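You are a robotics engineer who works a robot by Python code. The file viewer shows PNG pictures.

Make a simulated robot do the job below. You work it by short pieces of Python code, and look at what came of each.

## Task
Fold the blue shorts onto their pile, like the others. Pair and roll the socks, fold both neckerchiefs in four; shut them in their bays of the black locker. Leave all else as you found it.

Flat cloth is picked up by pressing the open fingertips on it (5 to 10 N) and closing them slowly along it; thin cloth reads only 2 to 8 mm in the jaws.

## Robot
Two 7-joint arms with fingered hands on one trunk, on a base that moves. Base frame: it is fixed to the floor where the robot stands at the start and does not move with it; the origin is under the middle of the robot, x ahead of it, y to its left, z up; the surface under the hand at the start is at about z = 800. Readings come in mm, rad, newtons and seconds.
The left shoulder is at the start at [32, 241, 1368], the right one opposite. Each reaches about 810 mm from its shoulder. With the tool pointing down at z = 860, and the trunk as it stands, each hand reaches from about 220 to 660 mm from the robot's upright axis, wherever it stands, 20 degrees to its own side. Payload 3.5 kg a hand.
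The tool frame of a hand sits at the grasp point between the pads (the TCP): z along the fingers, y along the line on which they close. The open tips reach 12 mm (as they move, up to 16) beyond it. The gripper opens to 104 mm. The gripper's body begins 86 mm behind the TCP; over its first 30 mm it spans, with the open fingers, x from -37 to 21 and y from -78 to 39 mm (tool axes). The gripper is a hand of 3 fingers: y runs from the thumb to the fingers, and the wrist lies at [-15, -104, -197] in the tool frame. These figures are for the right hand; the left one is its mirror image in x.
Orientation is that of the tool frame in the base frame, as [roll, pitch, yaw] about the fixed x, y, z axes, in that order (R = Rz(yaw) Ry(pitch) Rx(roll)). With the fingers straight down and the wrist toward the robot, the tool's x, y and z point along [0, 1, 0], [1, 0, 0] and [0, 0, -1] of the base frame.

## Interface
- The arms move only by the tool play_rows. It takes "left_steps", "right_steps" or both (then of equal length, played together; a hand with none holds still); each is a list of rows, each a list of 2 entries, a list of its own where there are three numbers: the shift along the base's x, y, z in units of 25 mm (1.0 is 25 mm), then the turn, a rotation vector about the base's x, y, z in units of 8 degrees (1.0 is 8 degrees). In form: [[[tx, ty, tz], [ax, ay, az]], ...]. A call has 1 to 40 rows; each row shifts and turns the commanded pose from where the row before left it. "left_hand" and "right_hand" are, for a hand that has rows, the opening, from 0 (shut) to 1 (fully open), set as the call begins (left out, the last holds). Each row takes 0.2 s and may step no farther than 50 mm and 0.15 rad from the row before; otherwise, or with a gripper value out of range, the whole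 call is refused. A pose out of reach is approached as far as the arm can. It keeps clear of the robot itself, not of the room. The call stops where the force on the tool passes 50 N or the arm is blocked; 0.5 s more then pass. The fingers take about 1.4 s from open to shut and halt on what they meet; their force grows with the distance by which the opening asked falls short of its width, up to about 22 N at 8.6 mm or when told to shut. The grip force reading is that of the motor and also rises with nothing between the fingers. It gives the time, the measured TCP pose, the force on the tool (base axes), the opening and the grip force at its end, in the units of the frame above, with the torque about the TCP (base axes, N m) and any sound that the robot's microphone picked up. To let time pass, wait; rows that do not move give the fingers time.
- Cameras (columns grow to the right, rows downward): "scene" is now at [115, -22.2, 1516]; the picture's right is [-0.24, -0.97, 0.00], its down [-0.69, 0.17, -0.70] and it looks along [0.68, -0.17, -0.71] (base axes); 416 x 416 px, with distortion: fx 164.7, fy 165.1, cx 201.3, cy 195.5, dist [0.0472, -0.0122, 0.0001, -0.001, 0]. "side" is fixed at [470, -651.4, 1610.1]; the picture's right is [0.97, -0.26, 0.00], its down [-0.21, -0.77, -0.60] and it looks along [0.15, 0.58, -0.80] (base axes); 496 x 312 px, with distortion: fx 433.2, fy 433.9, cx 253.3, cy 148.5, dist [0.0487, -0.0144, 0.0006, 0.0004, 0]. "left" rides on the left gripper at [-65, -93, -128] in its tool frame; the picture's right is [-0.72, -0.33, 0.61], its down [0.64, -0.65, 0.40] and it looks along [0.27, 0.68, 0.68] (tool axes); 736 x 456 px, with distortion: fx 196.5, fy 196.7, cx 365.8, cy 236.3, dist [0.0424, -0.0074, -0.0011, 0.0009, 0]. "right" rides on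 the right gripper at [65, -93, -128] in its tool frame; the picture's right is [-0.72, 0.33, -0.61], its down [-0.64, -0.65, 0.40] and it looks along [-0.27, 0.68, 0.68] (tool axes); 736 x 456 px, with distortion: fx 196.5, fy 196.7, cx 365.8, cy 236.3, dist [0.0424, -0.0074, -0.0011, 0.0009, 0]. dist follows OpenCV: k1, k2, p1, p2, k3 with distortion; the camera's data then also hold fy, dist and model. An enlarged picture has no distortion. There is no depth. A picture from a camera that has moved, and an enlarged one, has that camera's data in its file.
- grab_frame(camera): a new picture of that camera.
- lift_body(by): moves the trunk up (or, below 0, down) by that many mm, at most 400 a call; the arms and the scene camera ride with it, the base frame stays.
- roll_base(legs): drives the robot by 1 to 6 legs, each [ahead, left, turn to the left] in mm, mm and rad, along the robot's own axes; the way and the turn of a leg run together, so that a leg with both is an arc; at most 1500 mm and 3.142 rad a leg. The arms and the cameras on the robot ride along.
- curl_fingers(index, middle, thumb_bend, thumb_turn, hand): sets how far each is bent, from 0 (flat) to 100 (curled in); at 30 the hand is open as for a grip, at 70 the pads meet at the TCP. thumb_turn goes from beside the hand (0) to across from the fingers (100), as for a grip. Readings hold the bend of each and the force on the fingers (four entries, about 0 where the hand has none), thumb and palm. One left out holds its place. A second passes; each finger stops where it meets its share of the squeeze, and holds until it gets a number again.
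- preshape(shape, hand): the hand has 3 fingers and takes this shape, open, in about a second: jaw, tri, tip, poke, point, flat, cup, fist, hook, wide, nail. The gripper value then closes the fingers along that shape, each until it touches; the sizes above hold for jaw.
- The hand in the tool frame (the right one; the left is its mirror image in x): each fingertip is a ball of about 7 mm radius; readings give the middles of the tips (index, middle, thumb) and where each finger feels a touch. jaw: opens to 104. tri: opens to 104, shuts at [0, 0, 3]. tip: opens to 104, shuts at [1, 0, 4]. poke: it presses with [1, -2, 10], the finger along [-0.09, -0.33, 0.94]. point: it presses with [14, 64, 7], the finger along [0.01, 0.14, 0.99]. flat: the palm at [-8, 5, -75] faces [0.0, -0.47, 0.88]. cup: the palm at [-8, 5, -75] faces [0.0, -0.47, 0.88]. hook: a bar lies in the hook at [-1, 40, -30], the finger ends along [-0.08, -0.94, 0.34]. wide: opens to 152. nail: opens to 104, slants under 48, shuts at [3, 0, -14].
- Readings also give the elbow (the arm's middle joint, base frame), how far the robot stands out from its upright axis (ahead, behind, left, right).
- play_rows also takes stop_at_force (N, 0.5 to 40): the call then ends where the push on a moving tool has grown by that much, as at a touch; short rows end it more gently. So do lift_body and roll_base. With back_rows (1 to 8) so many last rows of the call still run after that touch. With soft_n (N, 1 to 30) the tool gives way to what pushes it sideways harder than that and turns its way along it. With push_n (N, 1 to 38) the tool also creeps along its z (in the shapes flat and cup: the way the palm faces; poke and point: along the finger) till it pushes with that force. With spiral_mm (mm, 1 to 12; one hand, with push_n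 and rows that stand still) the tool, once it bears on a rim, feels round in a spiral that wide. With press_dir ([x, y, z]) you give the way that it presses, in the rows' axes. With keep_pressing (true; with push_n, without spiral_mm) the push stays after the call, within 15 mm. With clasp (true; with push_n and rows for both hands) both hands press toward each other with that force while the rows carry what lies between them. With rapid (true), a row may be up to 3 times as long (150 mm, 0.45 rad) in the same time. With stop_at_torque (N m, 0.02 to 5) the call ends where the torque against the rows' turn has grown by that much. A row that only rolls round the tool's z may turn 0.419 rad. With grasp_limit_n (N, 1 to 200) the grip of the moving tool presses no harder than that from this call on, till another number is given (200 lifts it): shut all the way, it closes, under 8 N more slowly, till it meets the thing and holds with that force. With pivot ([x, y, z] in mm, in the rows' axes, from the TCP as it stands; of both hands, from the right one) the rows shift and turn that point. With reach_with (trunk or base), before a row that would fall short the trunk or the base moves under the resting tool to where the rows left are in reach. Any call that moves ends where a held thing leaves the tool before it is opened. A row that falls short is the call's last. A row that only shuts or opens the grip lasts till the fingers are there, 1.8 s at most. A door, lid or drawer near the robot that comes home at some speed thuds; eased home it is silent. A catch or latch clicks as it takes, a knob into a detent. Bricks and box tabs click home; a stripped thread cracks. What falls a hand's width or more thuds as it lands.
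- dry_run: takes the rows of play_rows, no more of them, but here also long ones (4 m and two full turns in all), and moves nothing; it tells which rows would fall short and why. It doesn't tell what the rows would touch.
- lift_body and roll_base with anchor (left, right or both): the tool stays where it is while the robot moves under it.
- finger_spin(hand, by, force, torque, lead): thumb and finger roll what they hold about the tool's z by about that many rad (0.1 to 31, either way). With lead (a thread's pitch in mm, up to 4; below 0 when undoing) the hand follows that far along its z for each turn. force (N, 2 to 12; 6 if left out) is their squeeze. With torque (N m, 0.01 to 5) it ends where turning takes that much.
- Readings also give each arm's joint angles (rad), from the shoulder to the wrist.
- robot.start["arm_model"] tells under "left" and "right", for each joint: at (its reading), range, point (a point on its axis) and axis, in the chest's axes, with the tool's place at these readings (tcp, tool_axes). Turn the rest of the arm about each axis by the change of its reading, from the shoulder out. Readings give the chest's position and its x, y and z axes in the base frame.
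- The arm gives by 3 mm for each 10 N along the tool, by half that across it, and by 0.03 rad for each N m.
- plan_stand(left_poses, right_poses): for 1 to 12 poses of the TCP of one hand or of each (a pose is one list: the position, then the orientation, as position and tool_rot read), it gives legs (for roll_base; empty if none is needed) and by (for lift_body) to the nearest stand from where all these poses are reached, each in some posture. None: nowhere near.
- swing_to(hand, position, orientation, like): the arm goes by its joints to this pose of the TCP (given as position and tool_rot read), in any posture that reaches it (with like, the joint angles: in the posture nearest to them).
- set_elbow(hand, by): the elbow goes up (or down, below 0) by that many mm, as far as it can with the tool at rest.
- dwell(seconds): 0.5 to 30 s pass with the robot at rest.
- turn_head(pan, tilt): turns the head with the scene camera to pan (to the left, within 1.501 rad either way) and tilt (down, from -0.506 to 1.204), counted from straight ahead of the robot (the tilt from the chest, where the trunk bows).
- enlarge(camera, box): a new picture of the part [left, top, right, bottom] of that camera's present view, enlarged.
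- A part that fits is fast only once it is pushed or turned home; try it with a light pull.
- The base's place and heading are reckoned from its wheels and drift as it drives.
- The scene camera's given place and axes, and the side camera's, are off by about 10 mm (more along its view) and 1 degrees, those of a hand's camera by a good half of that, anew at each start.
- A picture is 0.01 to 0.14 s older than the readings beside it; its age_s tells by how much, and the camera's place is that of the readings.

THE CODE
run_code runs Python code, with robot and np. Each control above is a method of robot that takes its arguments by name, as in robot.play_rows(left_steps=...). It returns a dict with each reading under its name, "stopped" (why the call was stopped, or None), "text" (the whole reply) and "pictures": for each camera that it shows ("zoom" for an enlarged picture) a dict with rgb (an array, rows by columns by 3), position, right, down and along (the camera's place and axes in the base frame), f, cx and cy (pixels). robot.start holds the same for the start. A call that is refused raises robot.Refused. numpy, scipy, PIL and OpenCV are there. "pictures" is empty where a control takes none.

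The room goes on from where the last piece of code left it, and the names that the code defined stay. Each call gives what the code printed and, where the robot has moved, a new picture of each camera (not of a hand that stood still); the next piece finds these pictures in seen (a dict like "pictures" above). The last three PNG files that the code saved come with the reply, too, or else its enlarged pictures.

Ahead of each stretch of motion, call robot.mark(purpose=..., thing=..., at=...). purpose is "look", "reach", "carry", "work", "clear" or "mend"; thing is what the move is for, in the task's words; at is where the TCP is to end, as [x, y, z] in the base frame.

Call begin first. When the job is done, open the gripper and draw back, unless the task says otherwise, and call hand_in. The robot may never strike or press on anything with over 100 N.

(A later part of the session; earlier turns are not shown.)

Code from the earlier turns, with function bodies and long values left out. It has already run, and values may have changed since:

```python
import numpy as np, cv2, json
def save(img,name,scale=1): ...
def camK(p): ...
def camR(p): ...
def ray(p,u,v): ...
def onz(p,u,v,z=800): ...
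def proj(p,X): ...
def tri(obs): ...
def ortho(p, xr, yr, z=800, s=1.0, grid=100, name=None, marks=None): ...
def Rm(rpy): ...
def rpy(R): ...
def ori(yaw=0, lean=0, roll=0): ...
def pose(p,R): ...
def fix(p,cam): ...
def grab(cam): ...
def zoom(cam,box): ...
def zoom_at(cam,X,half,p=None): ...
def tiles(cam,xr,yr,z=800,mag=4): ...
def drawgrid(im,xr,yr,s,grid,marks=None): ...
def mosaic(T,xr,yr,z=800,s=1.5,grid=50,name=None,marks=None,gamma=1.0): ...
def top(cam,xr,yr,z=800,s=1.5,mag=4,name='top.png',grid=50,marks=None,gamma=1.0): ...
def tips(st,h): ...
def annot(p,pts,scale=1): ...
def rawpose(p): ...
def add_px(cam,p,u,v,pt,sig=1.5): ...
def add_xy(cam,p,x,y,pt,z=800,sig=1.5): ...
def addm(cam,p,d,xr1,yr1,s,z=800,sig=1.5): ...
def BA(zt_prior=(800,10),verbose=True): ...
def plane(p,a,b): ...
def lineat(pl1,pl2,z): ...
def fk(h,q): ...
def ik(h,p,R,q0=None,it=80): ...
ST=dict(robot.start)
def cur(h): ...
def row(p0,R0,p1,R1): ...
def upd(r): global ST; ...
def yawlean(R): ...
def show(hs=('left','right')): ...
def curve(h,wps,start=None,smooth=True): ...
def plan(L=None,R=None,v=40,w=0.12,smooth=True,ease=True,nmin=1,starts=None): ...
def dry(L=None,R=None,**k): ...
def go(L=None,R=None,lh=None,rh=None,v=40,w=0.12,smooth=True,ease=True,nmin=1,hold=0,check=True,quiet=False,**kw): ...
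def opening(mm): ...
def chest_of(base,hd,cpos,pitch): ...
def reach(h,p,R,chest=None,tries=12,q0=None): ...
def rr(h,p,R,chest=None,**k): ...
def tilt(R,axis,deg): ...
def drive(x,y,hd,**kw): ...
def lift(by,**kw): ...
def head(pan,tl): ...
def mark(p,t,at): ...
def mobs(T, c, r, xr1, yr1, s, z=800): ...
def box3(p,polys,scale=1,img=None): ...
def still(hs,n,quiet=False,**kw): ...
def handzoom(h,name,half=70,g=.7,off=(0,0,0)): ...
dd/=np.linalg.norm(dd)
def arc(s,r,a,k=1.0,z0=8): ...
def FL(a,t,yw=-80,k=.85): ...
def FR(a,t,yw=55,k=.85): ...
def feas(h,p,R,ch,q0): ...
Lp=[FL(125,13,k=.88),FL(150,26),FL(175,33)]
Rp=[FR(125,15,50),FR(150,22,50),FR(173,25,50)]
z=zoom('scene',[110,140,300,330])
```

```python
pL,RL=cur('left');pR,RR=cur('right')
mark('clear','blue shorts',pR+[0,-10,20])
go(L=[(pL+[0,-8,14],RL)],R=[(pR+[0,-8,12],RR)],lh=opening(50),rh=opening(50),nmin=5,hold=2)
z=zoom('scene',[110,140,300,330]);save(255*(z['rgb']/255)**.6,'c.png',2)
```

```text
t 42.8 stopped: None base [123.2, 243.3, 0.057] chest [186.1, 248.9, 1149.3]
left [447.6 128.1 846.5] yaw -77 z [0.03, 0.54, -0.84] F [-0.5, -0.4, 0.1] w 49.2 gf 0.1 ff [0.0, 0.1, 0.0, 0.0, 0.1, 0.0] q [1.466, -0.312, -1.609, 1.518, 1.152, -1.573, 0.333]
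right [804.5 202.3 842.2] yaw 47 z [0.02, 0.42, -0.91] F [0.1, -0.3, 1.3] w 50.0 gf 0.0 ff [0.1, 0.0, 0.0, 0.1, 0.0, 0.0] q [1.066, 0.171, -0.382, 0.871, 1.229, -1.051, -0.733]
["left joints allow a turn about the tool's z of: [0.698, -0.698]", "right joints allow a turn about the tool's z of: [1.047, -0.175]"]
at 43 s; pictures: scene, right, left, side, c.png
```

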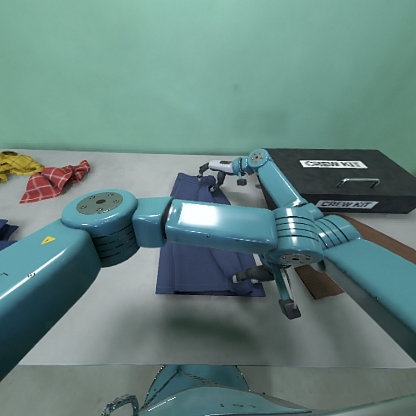

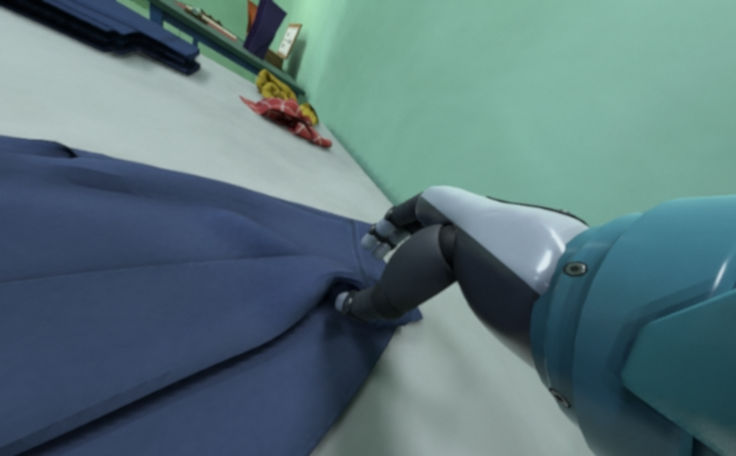

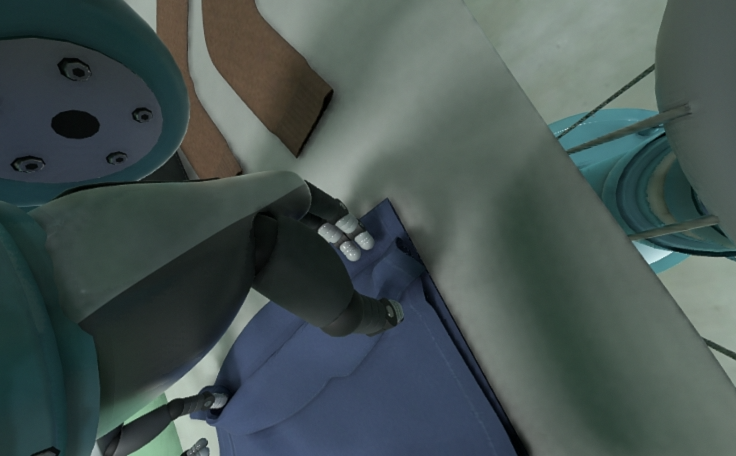

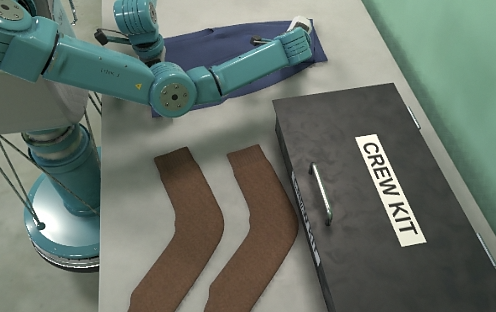

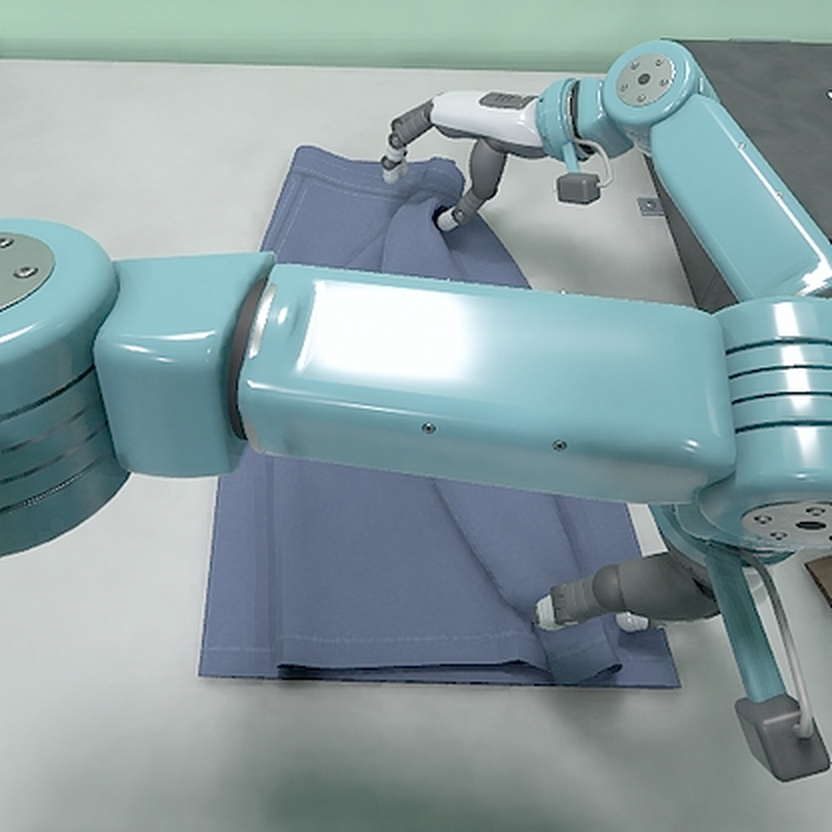

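```python
pL,RL=cur('left');pR,RR=cur('right')
mark('clear','blue shorts',[620,110,930])
Lp=[(pL+[0,-5,35],tilt(ori(-77),dd,25)),([480,270,930],ori(-55)),([540,470,930],ori(-25))]
Rp=[(pR+[-18,-26,18],RR),([720,130,925],tilt(ori(55),dd,10)),([620,100,930],ori(65))]
dry(L=Lp,R=Rp)
go(L=Lp,R=Rp)
T4=top('scene',(350,1000),(-50,600),z=810,s=1.5,mag=3,name='a.png',gamma=.6)
```

```text
13 rows: every row is in reach
t 45.9 stopped: None base [123.3, 243.3, 0.057] chest [186.1, 248.8, 1149.2]
left [539.  469.  928.7] yaw -25 z [0.0, -0.0, -1.0] F [1.1, 0.4, 1.3] w 49.2 gf 0.1 ff [0.0, 0.0, 0.0, 0.0, 0.1, 0.0] q [1.297, 1.178, -1.152, 2.403, 1.038, -1.189, 0.738]
right [618.3  97.8 930.9] yaw 65 z [-0.0, 0.01, -1.0] F [0.5, -0.7, 0.4] w 50.0 gf 0.1 ff [0.1, 0.0, 0.0, 0.0, 0.0, 0.0] q [0.866, 0.648, -0.412, 1.97, 1.236, -1.593, -0.276]
["left joints allow a turn about the tool's z of: [3.84, -1.92]", "right joints allow a turn about the tool's z of: [2.793, -2.967]"]
at 46 s; pictures: scene, right, left, side, a.png
```

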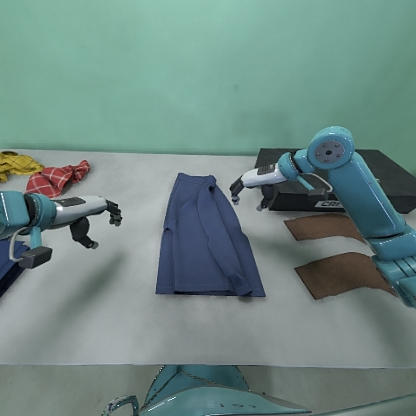

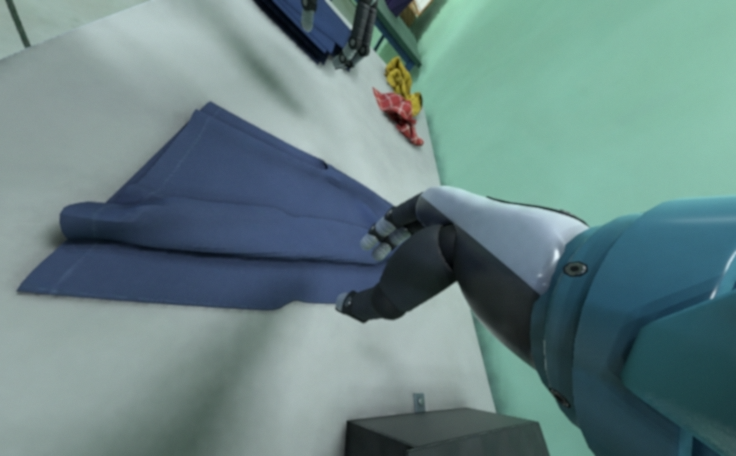

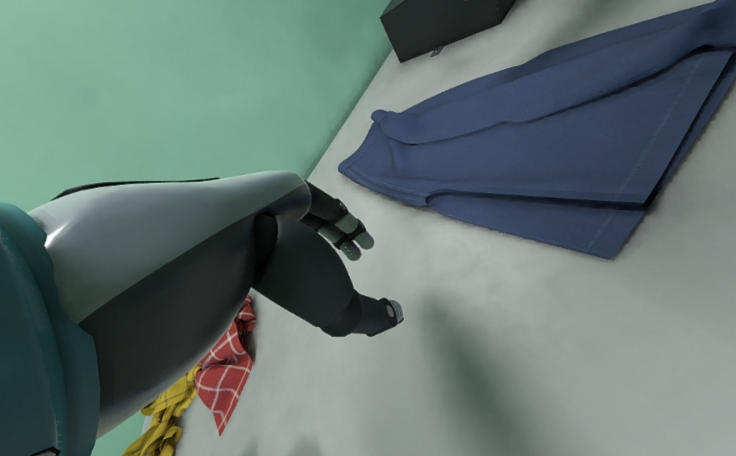

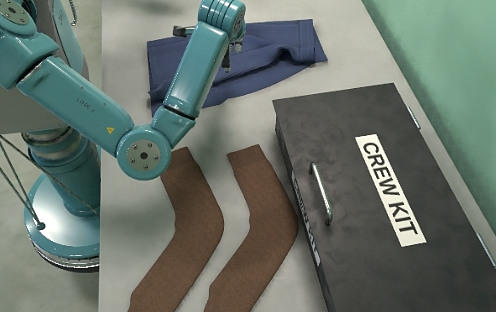

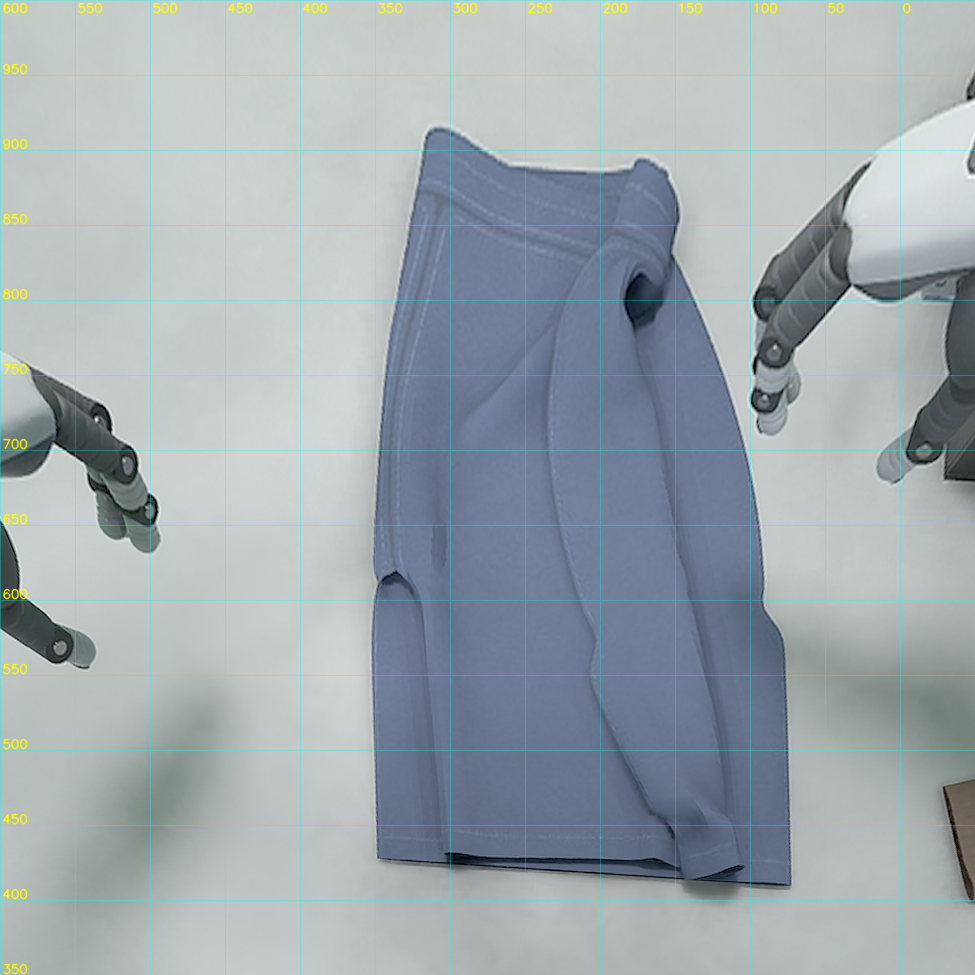

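```python
ZT=802.0
mark('mend','blue shorts',[660,283,816])
Lp=[([620,340,890],ori(-20)),([660,283,835],ori(-20)),([660,283,816],ori(-20))]
Rp=[([645,115,890],ori(30)),([660,125,835],ori(15)),([660,125,812],ori(15))]
dry(L=Lp,R=Rp,v=28)
go(L=Lp,R=Rp,lh=1,rh=1,v=28,hold=2)
print(tips(ST,'left'),tips(ST,'right'))
```

```text
12 rows: every row is in reach
t 48.8 stopped: None base [123.2, 243.3, 0.057] chest [184.8, 249.0, 1148.6]
left [659.4 283.2 817.7] yaw -20 z [-0.0, 0.0, -1.0] F [0.3, 0.3, 0.1] w 96.5 gf 0.1 ff [0.0, 0.0, 0.1, 0.0, 0.1, 0.0] q [1.257, 0.358, -1.382, 1.693, 0.606, -1.227, 0.946]
right [659.9 127.2 811.9] yaw 15 z [0.01, -0.0, -1.0] F [-0.3, -1.0, 3.5] w 95.4 gf 0.1 ff [0.0, 0.1, 0.1, 0.0, 0.0, 0.1] q [0.665, 0.454, -0.621, 1.937, 0.358, -1.461, 0.534]
["left joints allow a turn about the tool's z of: [1.92, -1.92]", "right joints allow a turn about the tool's z of: [1.396, -3.316]"]
[[712.8 257.8 814.7]
 [718.8 273.5 813.7]
 [602.2 303.6 815.4]] [[714.5 147.8 808.8]
 [719.9 131.3 807.8]
 [603.2 112.7 811. ]]
at 49 s; pictures: scene, right, left, side
```

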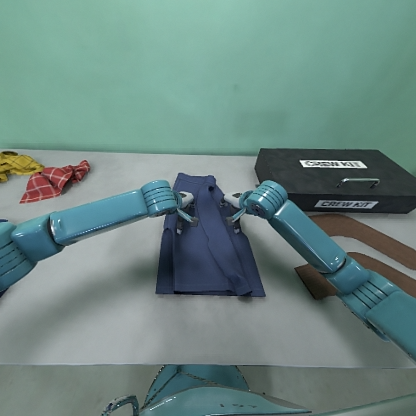

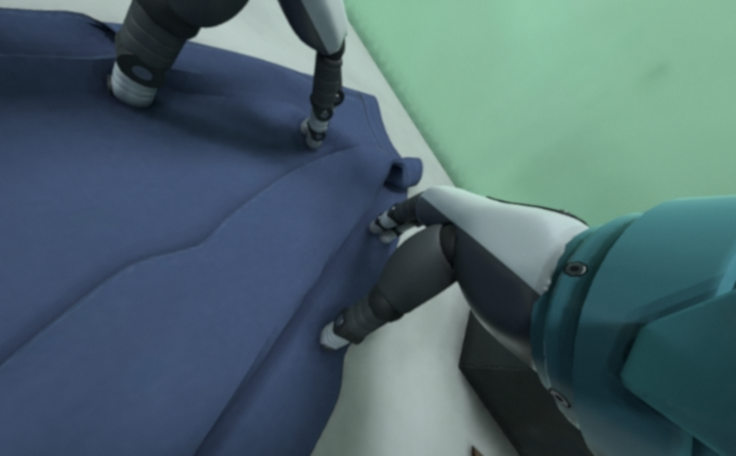

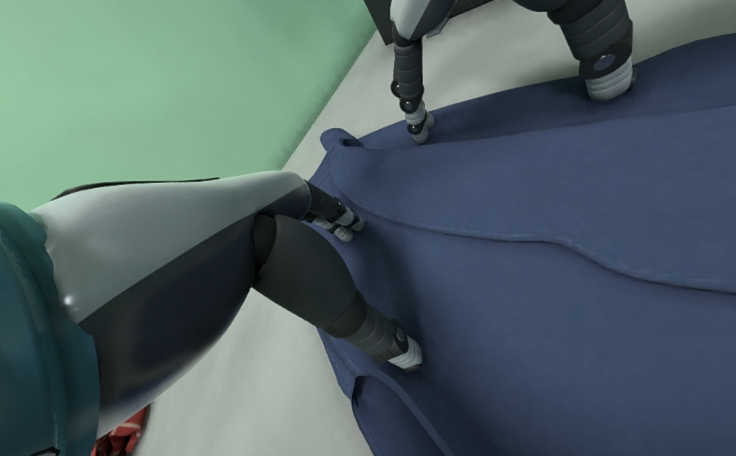

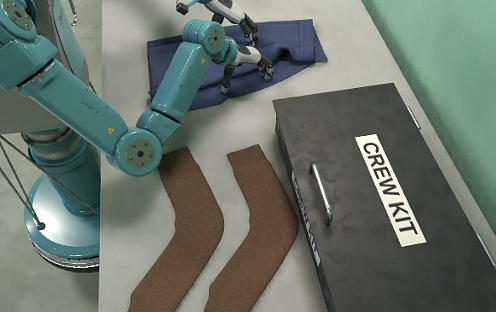

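```python
pL,RL=cur('left')
mark('mend','blue shorts',pL+[2,40,-2.5])
go(L=[(pL+[0,2,-2.5],RL),(pL+[2,40,-2.5],RL)],v=7,smooth=False)
T4=top('scene',(350,1000),(-50,600),z=810,s=1.4,mag=3,name='a.png',gamma=.6)
```

```text
t 50.8 stopped: None base [123.2, 243.3, 0.057] chest [184.8, 248.9, 1148.6]
left [661.8 323.6 815.7] yaw -20 z [0.0, 0.0, -1.0] F [-0.3, -1.9, 1.4] w 96.9 gf 0.0 ff [0.0, 0.0, 0.0, 0.0, 0.0, 0.0] q [1.241, 0.469, -1.361, 1.744, 0.634, -1.178, 0.894]
["left joints allow a turn about the tool's z of: [1.92, -2.269]"]
at 51 s; pictures: scene, left, side, a.png
```

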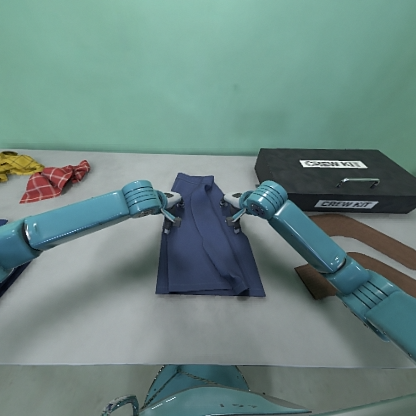

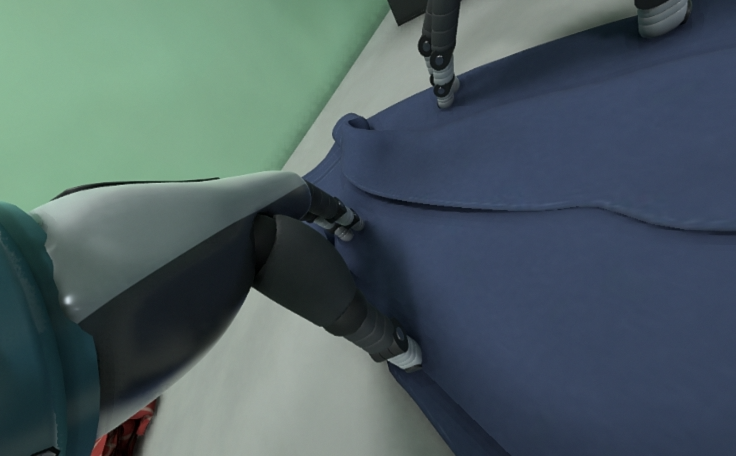

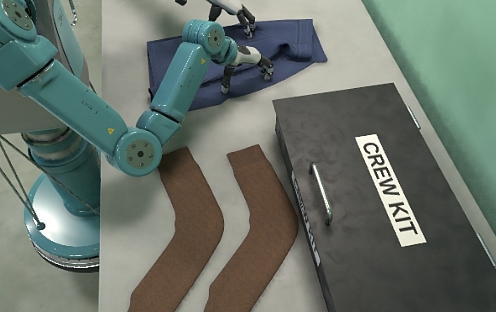

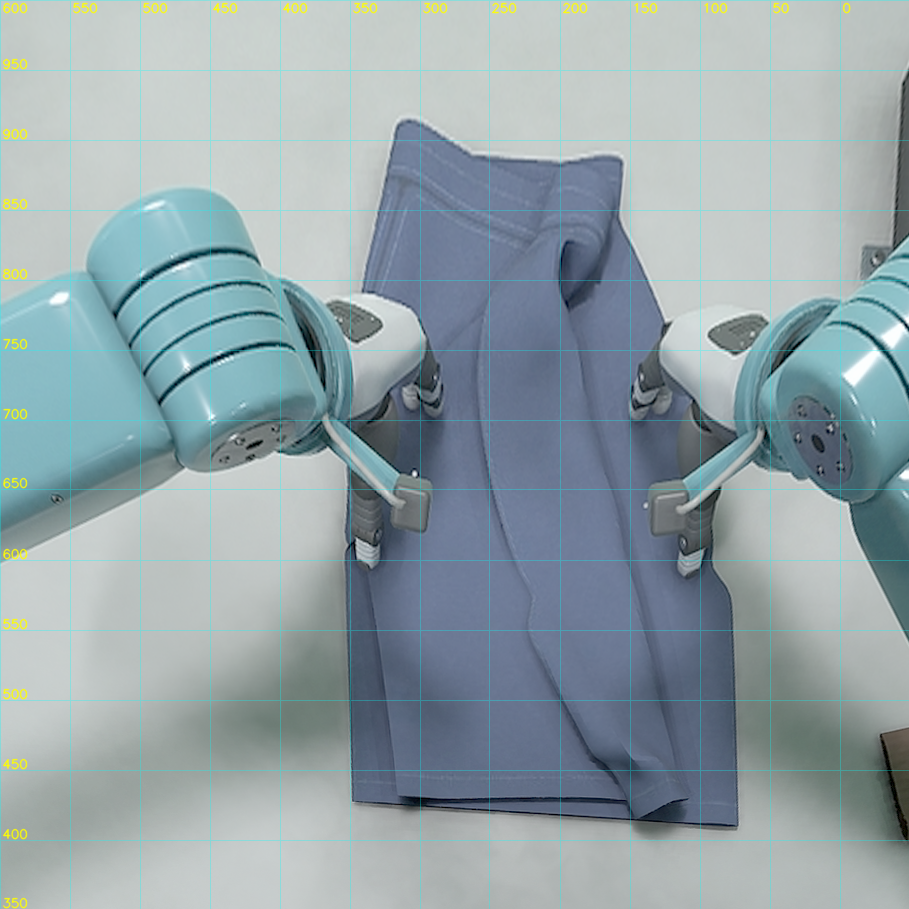

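```python
def zs_(cam,X,half,name,g=.6,sc=1.0):
    z=zoom_at(cam,X,half);save(255*(z['rgb']/255)**g,name,sc);return z
z1=zs_('side',[780,220,815],42,'a.png',sc=2)
z2=zs_('right',[760,220,815],60,'b.png',sc=1.3)
z3=zs_('left',[760,220,815],60,'c.png',sc=1.3)
```

```text
at 54 s; pictures: a.png, b.png, c.png
```

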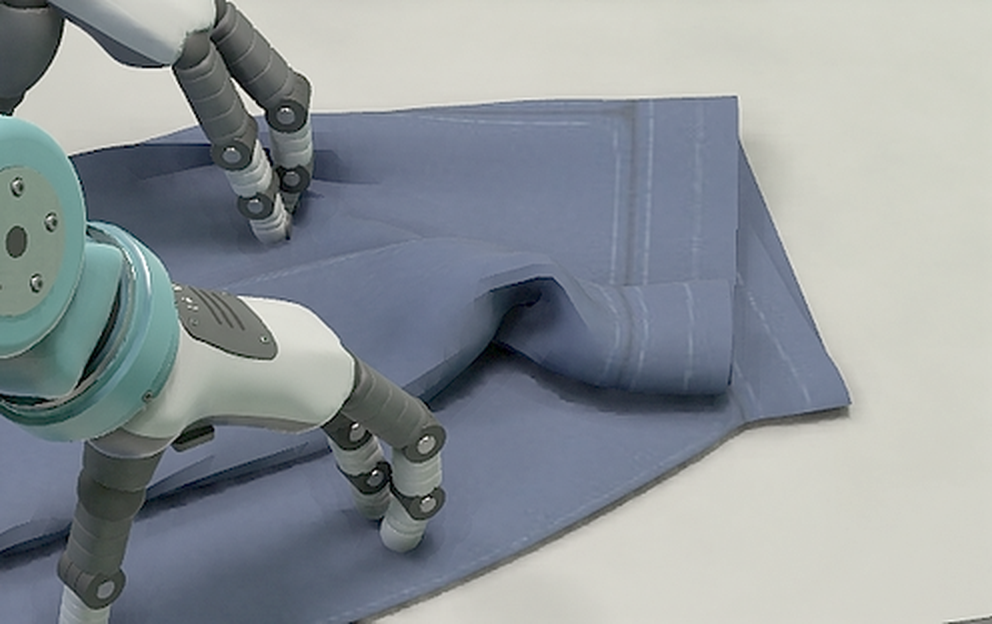

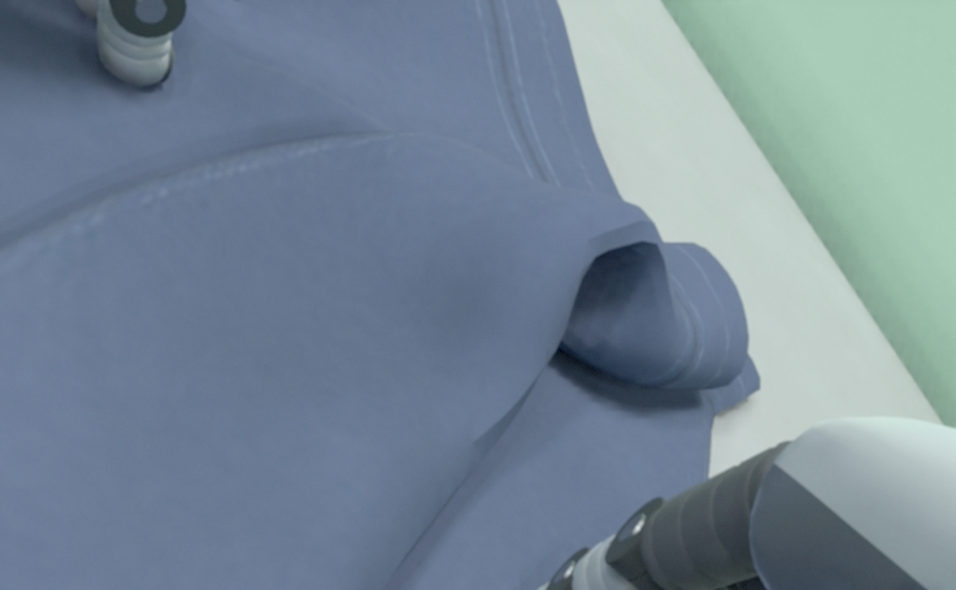

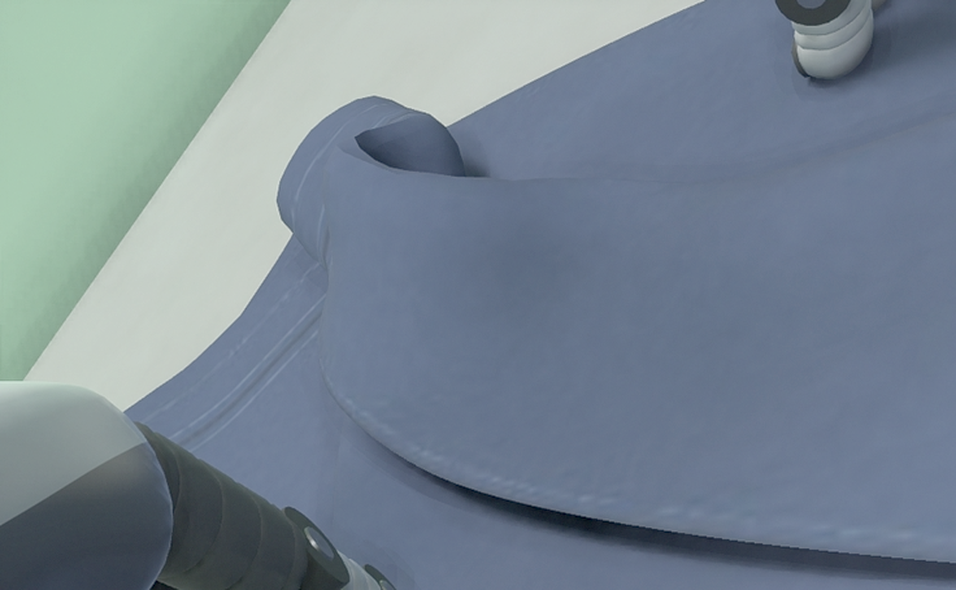

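```python
pL,RL=cur('left');pR,RR=cur('right')
mark('mend','blue shorts',[682,241,819])
Lp=[(pL+[0,0,30],RL),([610,420,900],ori(-18)),([570,480,910],ori(-15)),([570,480,910],ori(-15))]
Rp=[(pR+[0,0,25],RR),([665,160,865],ori(42)),([682,238,850],ori(78)),([682,241,819],ori(78))]
go(L=Lp,R=Rp,rh=opening(35),v=28,hold=1)
print(tips(ST,'right'))
z=handzoom('right','b.png',60,.6)
```

```text
t 57.3 stopped: None base [123.2, 243.3, 0.057] chest [185.2, 249.0, 1148.2]
left [570.2 479.3 909.7] yaw -15 z [-0.01, -0.0, -1.0] F [0.4, -1.3, -0.7] w 97.0 gf 0.1 ff [0.0, 0.0, 0.0, 0.0, 0.0, 0.0] q [1.293, 1.101, -1.201, 2.313, 0.906, -1.253, 0.901]
right [684.3 242.7 818.2] yaw 78 z [-0.0, -0.01, -1.0] F [0.5, 0.0, 1.8] w 33.8 gf 0.1 ff [0.0, 0.0, 0.0, 0.1, 0.0, 0.0] q [1.018, 0.241, -0.749, 1.335, 1.082, -1.328, -0.634]
["left joints allow a turn about the tool's z of: [3.84, -1.92]", "right joints allow a turn about the tool's z of: [2.618, -0.873]"]
[[683.9 268.4 813.9]
 [700.  265.4 813.9]
 [678.6 217.5 816. ]]
at 57 s; pictures: scene, right, left, side, b.png
```

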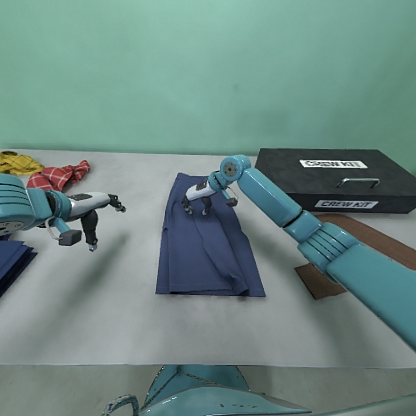

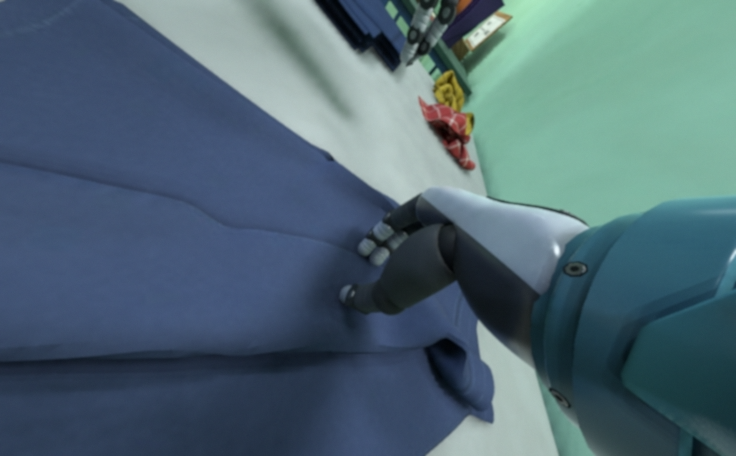

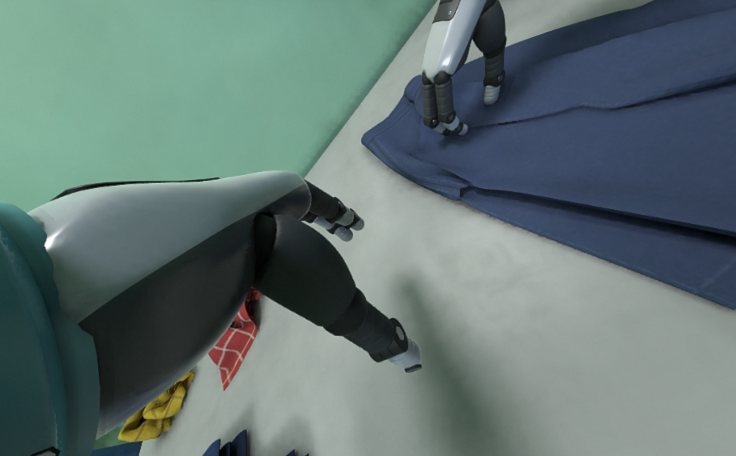

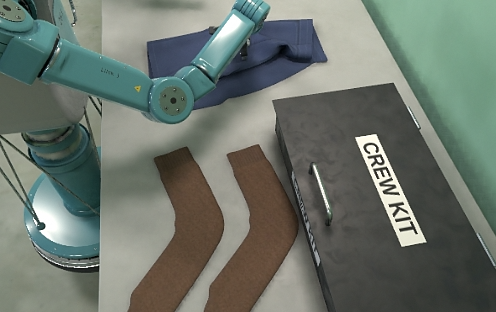

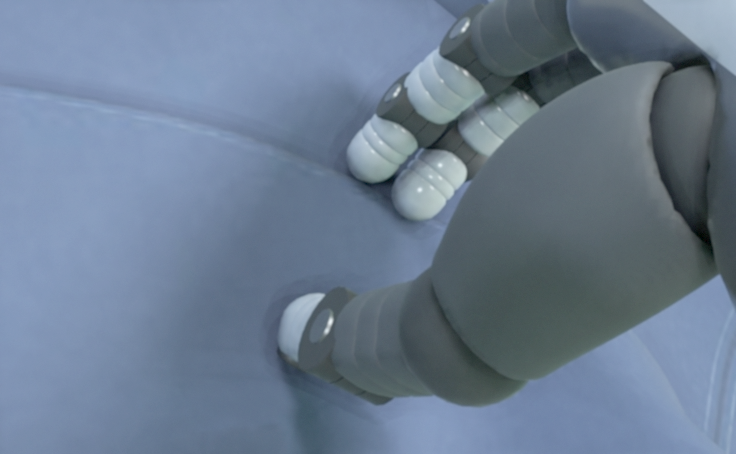

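```python
still(['right'],6,right_hand=0,grasp_limit_n=7,quiet=True)
still(['right'],2,right_hand=0,grasp_limit_n=200)
print(ST['right_fingertips'])
z=handzoom('right','b.png',60,.6); z3=zs_('left',[690,240,815],45,'c.png')
```

```text
t 61.7 stopped: None base [123.2, 243.3, 0.057] chest [185.1, 249.0, 1148.2]
right [683.9 242.5 818.1] yaw 78 z [-0.0, -0.01, -1.0] F [-0.8, -0.3, 1.7] w 0.0 gf 21.9 ff [0.1, 0.0, 0.0, 0.1, 0.0, 0.0] q [1.016, 0.241, -0.749, 1.337, 1.08, -1.328, -0.63]
["right joints allow a turn about the tool's z of: [2.618, -0.873]"]
[[4.1, 0.1, 2.5], [-11.3, 2.2, 4.0], [-0.9, -11.4, 2.9]]
at 62 s; pictures: scene, right, side, b.png, c.png
```

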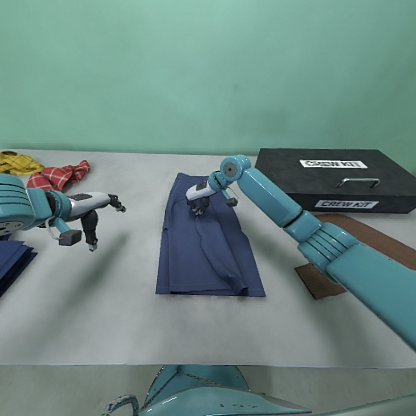

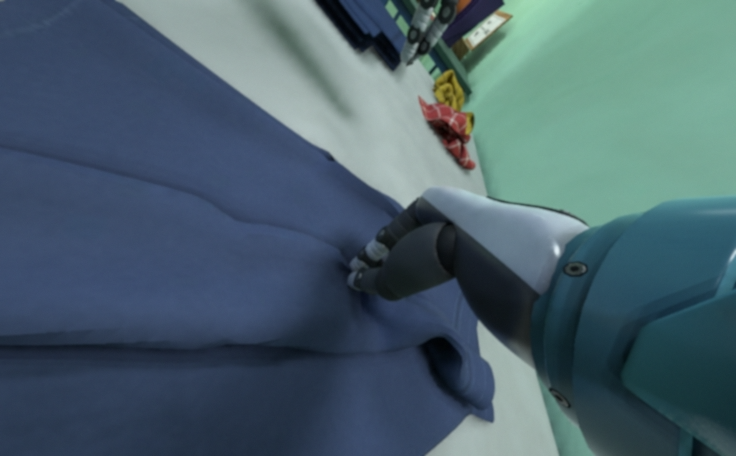

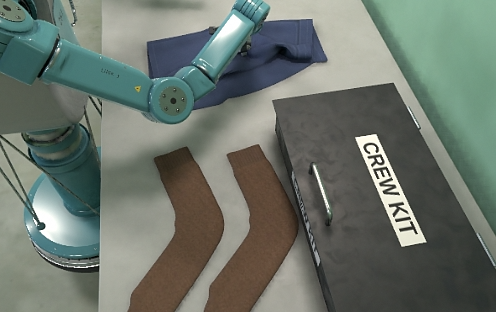

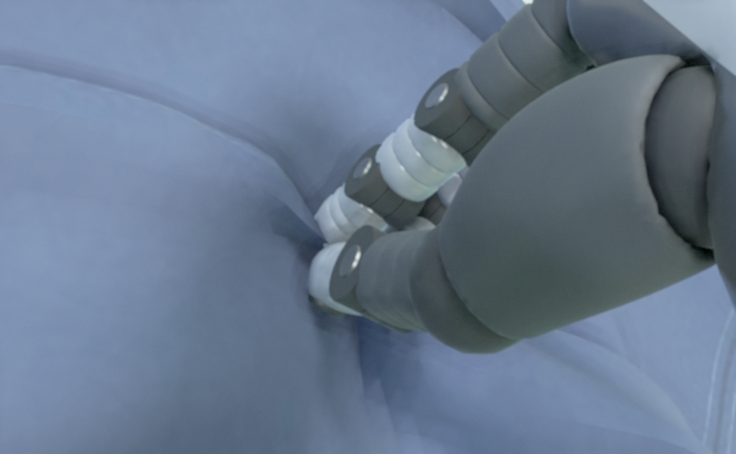

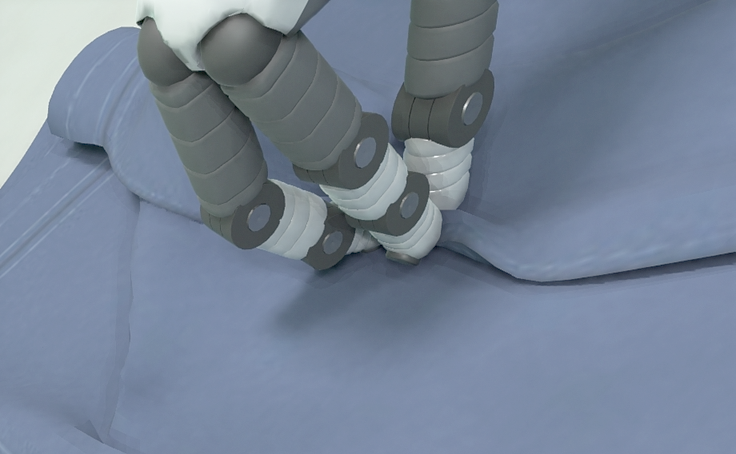

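```python
pR,RR=cur('right')
mark('mend','blue shorts',[690,200,890])
go(R=[(pR+[0,-4,25],RR),([690,205,885],RR)],v=18)
z3=zs_('left',[690,220,835],90,'c.png')
```

```text
t 63.9 stopped: None base [123.2, 243.3, 0.057] chest [185.3, 249.0, 1148.2]
right [691.2 200.6 888. ] yaw 78 z [-0.0, -0.01, -1.0] F [0.8, -0.2, -1.1] w 0.0 gf 21.9 ff [0.0, 0.0, 0.1, 0.0, 0.0, 0.0] q [1.101, 0.33, -0.674, 1.435, 1.173, -1.478, -0.592]
["right joints allow a turn about the tool's z of: [1.745, -1.047]"]
at 64 s; pictures: scene, right, side, c.png
```

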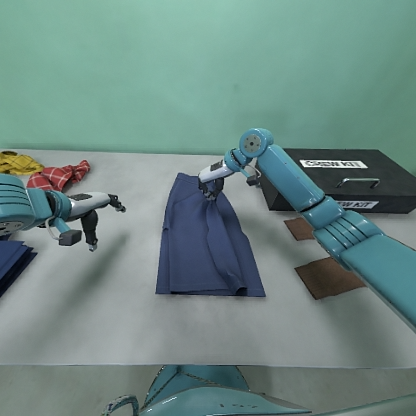

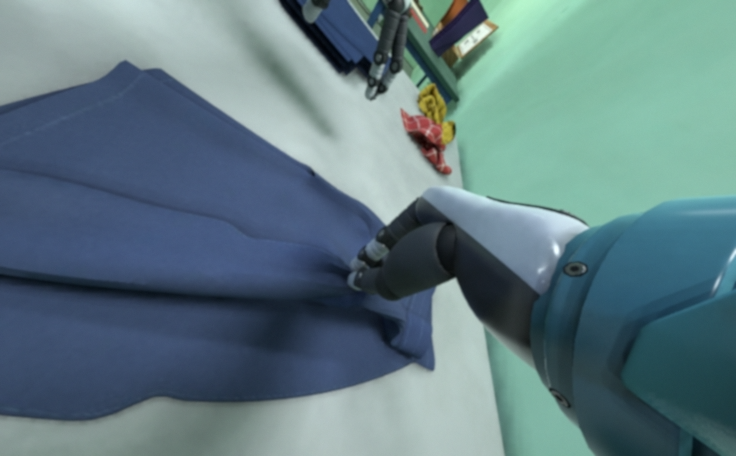

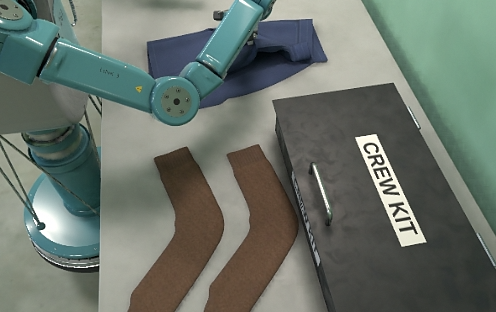

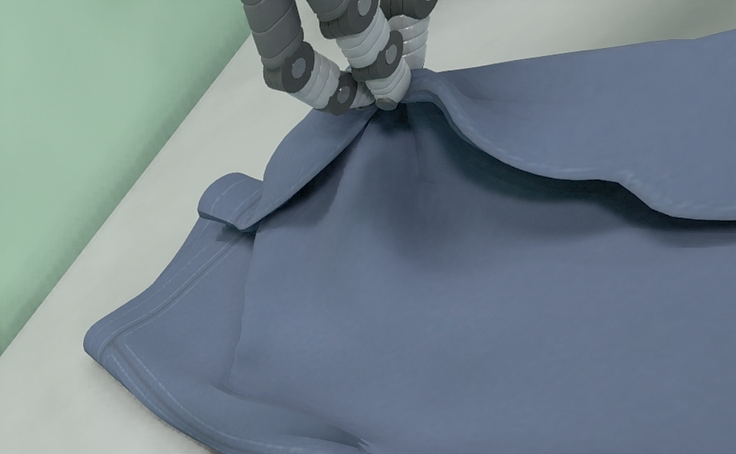

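```python
pR,RR=cur('right');Rt=tilt(RR,dd,15)
mark('mend','blue shorts',[692,140,823])
go(R=[([692,160,862],tilt(RR,dd,10)),([692,140,824],Rt)],v=18)
print(ST['right_elbow'])
z3=zs_('left',[690,200,820],130,'c.png')
T4=top('scene',(350,1000),(-50,500),z=810,s=1.4,mag=3,name='a.png',gamma=.6)
```

```text
t 65.9 stopped: None base [123.2, 243.3, 0.057] chest [184.9, 249.2, 1148.3]
right [690.2 142.1 823.1] yaw 78 z [0.01, 0.25, -0.97] F [-0.6, 0.9, 4.1] w 0.0 gf 22.1 ff [0.0, 0.1, 0.1, 0.0, 0.0, 0.0] q [0.848, 0.456, -0.482, 1.358, 1.407, -1.309, -0.969]
["right joints allow a turn about the tool's z of: [2.967, -1.222]"]
[420.7, -98.2, 946.0]
at 67 s; pictures: scene, right, side, c.png, a.png
```

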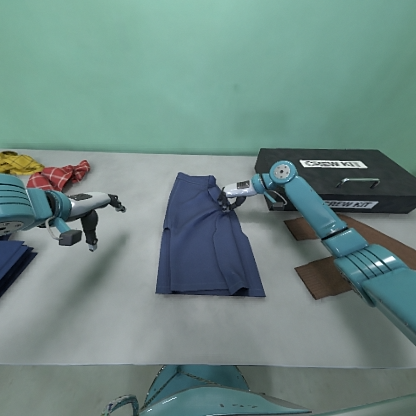

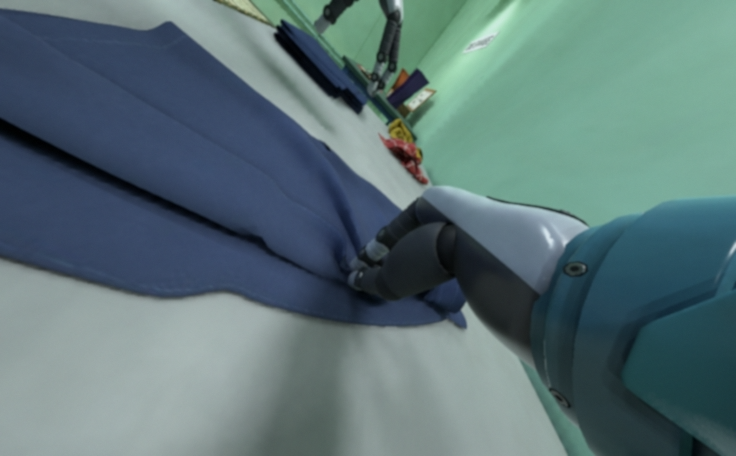

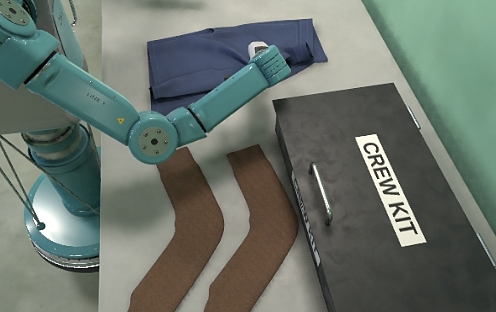

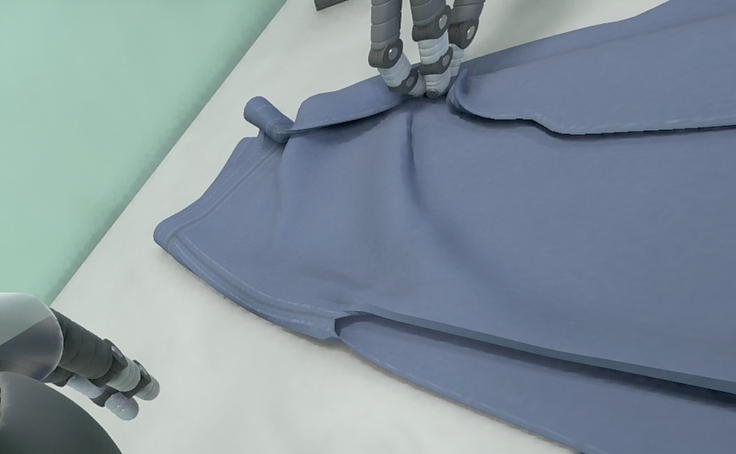

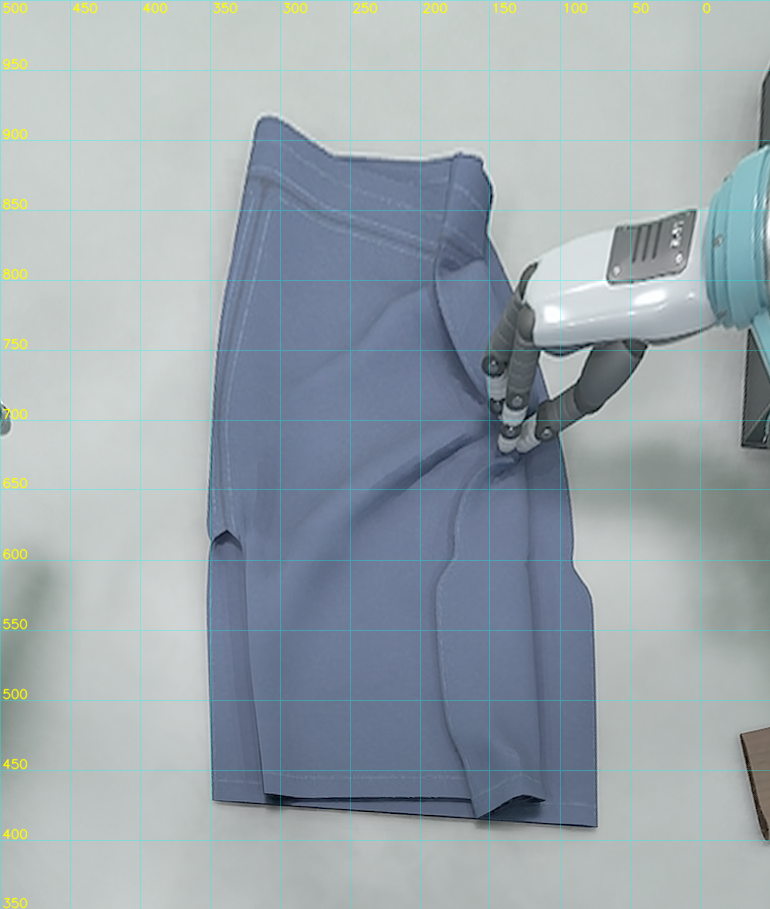

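```python
mark('mend','blue shorts',[580,102,821])
go(R=[([688,112,826],ori(78))],v=14,quiet=True)
go(R=[([675,108,822],ori(78)),([580,100,821],ori(78))],rh=opening(12),v=12)
z3=zs_('left',[620,160,820],130,'c.png')
T4=top('scene',(350,1000),(-50,500),z=810,s=1.4,mag=3,name='a.png',gamma=.6)
```

```text
t 70.6 stopped: None base [123.2, 243.3, 0.057] chest [185.3, 249.7, 1150.3]
right [580.5 103.2 820.3] yaw 78 z [0.0, 0.0, -1.0] F [0.7, 0.4, 1.0] w 11.3 gf 0.0 ff [0.0, 0.1, 0.0, 0.0, 0.1, 0.0] q [0.642, 0.716, -0.539, 1.937, 1.25, -1.358, -0.597]
["right joints allow a turn about the tool's z of: [2.094, -2.967]"]
at 71 s; pictures: scene, right, side, c.png, a.png
```

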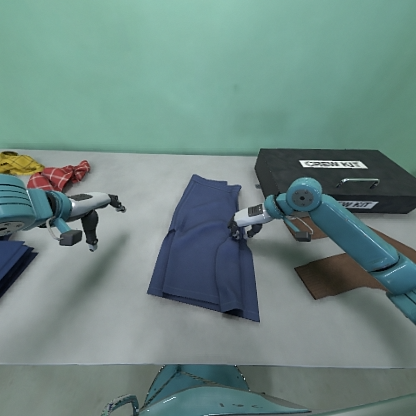

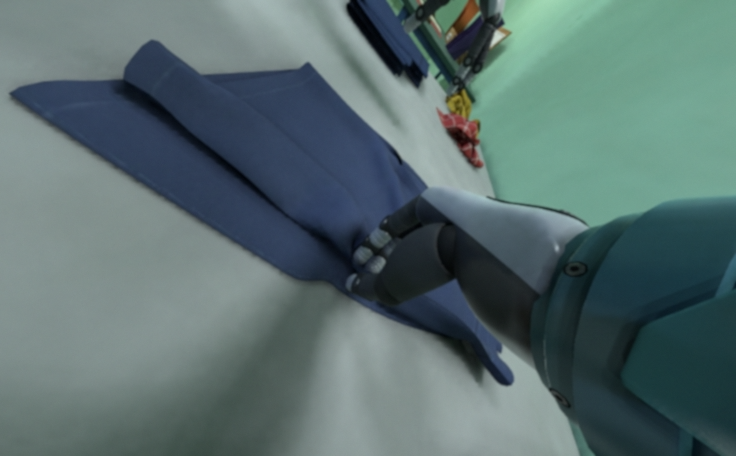

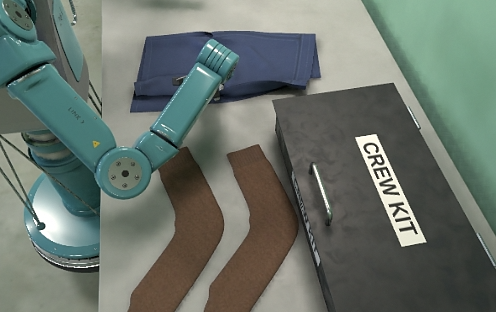

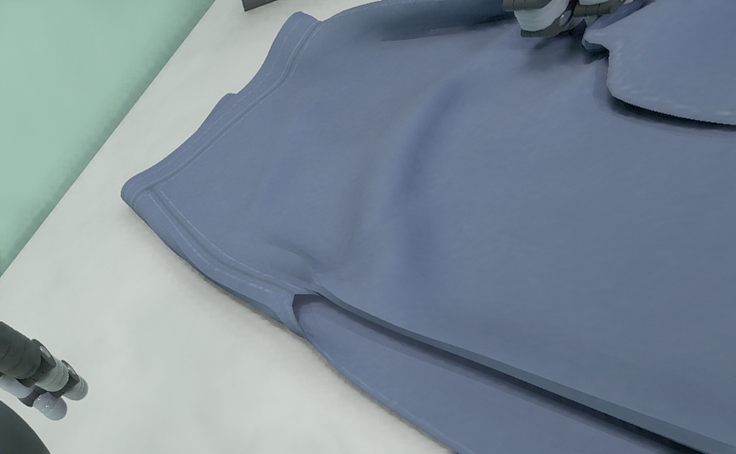

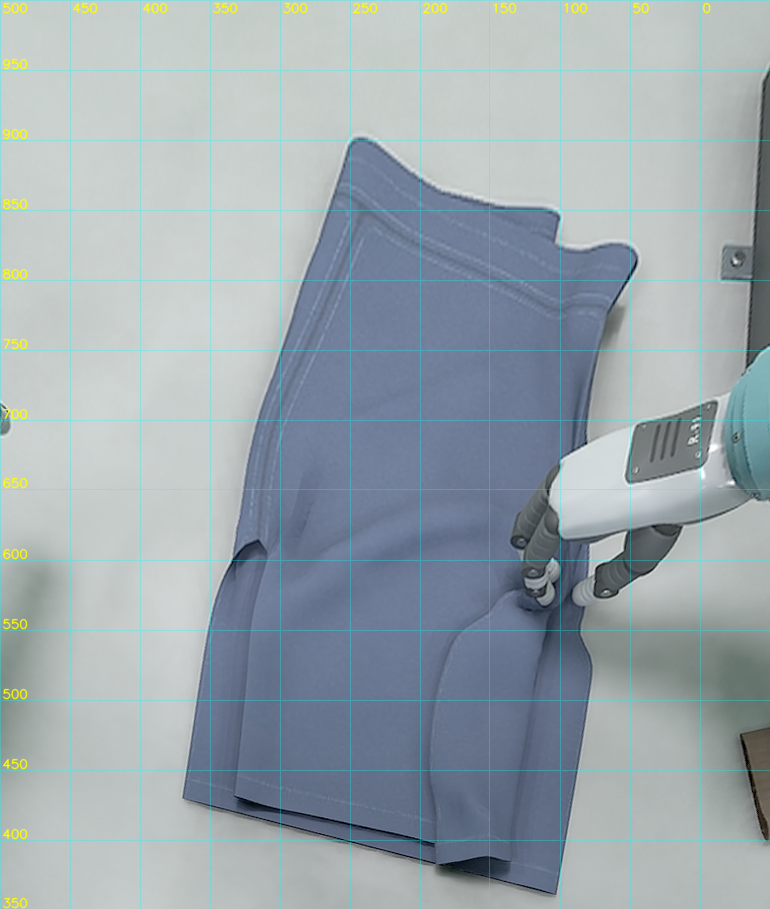

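```python
pR,RR=cur('right')
mark('mend','blue shorts',[472,177,819])
go(R=[(pR+[10,2,30],RR),([500,160,865],ori(80)),([472,176,845],ori(80)),([472,177,819],ori(80))],rh=opening(35),v=25,hold=1)
print(tips(ST,'right'),ST['right_elbow'])
z=handzoom('right','b.png',80,.6)
```

```text
t 73.8 stopped: None base [123.2, 243.3, 0.057] chest [185.2, 249.6, 1150.3]
right [470.7 176.8 819.2] yaw 80 z [-0.01, -0.0, -1.0] F [-0.8, 0.4, 0.7] w 34.8 gf 0.1 ff [0.0, 0.0, 0.0, 0.0, 0.0, 0.0] q [0.527, 0.667, -0.709, 2.309, 0.99, -1.374, -0.258]
["right joints allow a turn about the tool's z of: [1.571, -3.665]"]
[[469.3 202.7 814.7]
 [486.1 199.8 816.2]
 [465.7 151.  816.1]] [332.8, -157.2, 919.8]
at 74 s; pictures: scene, right, side, b.png
```

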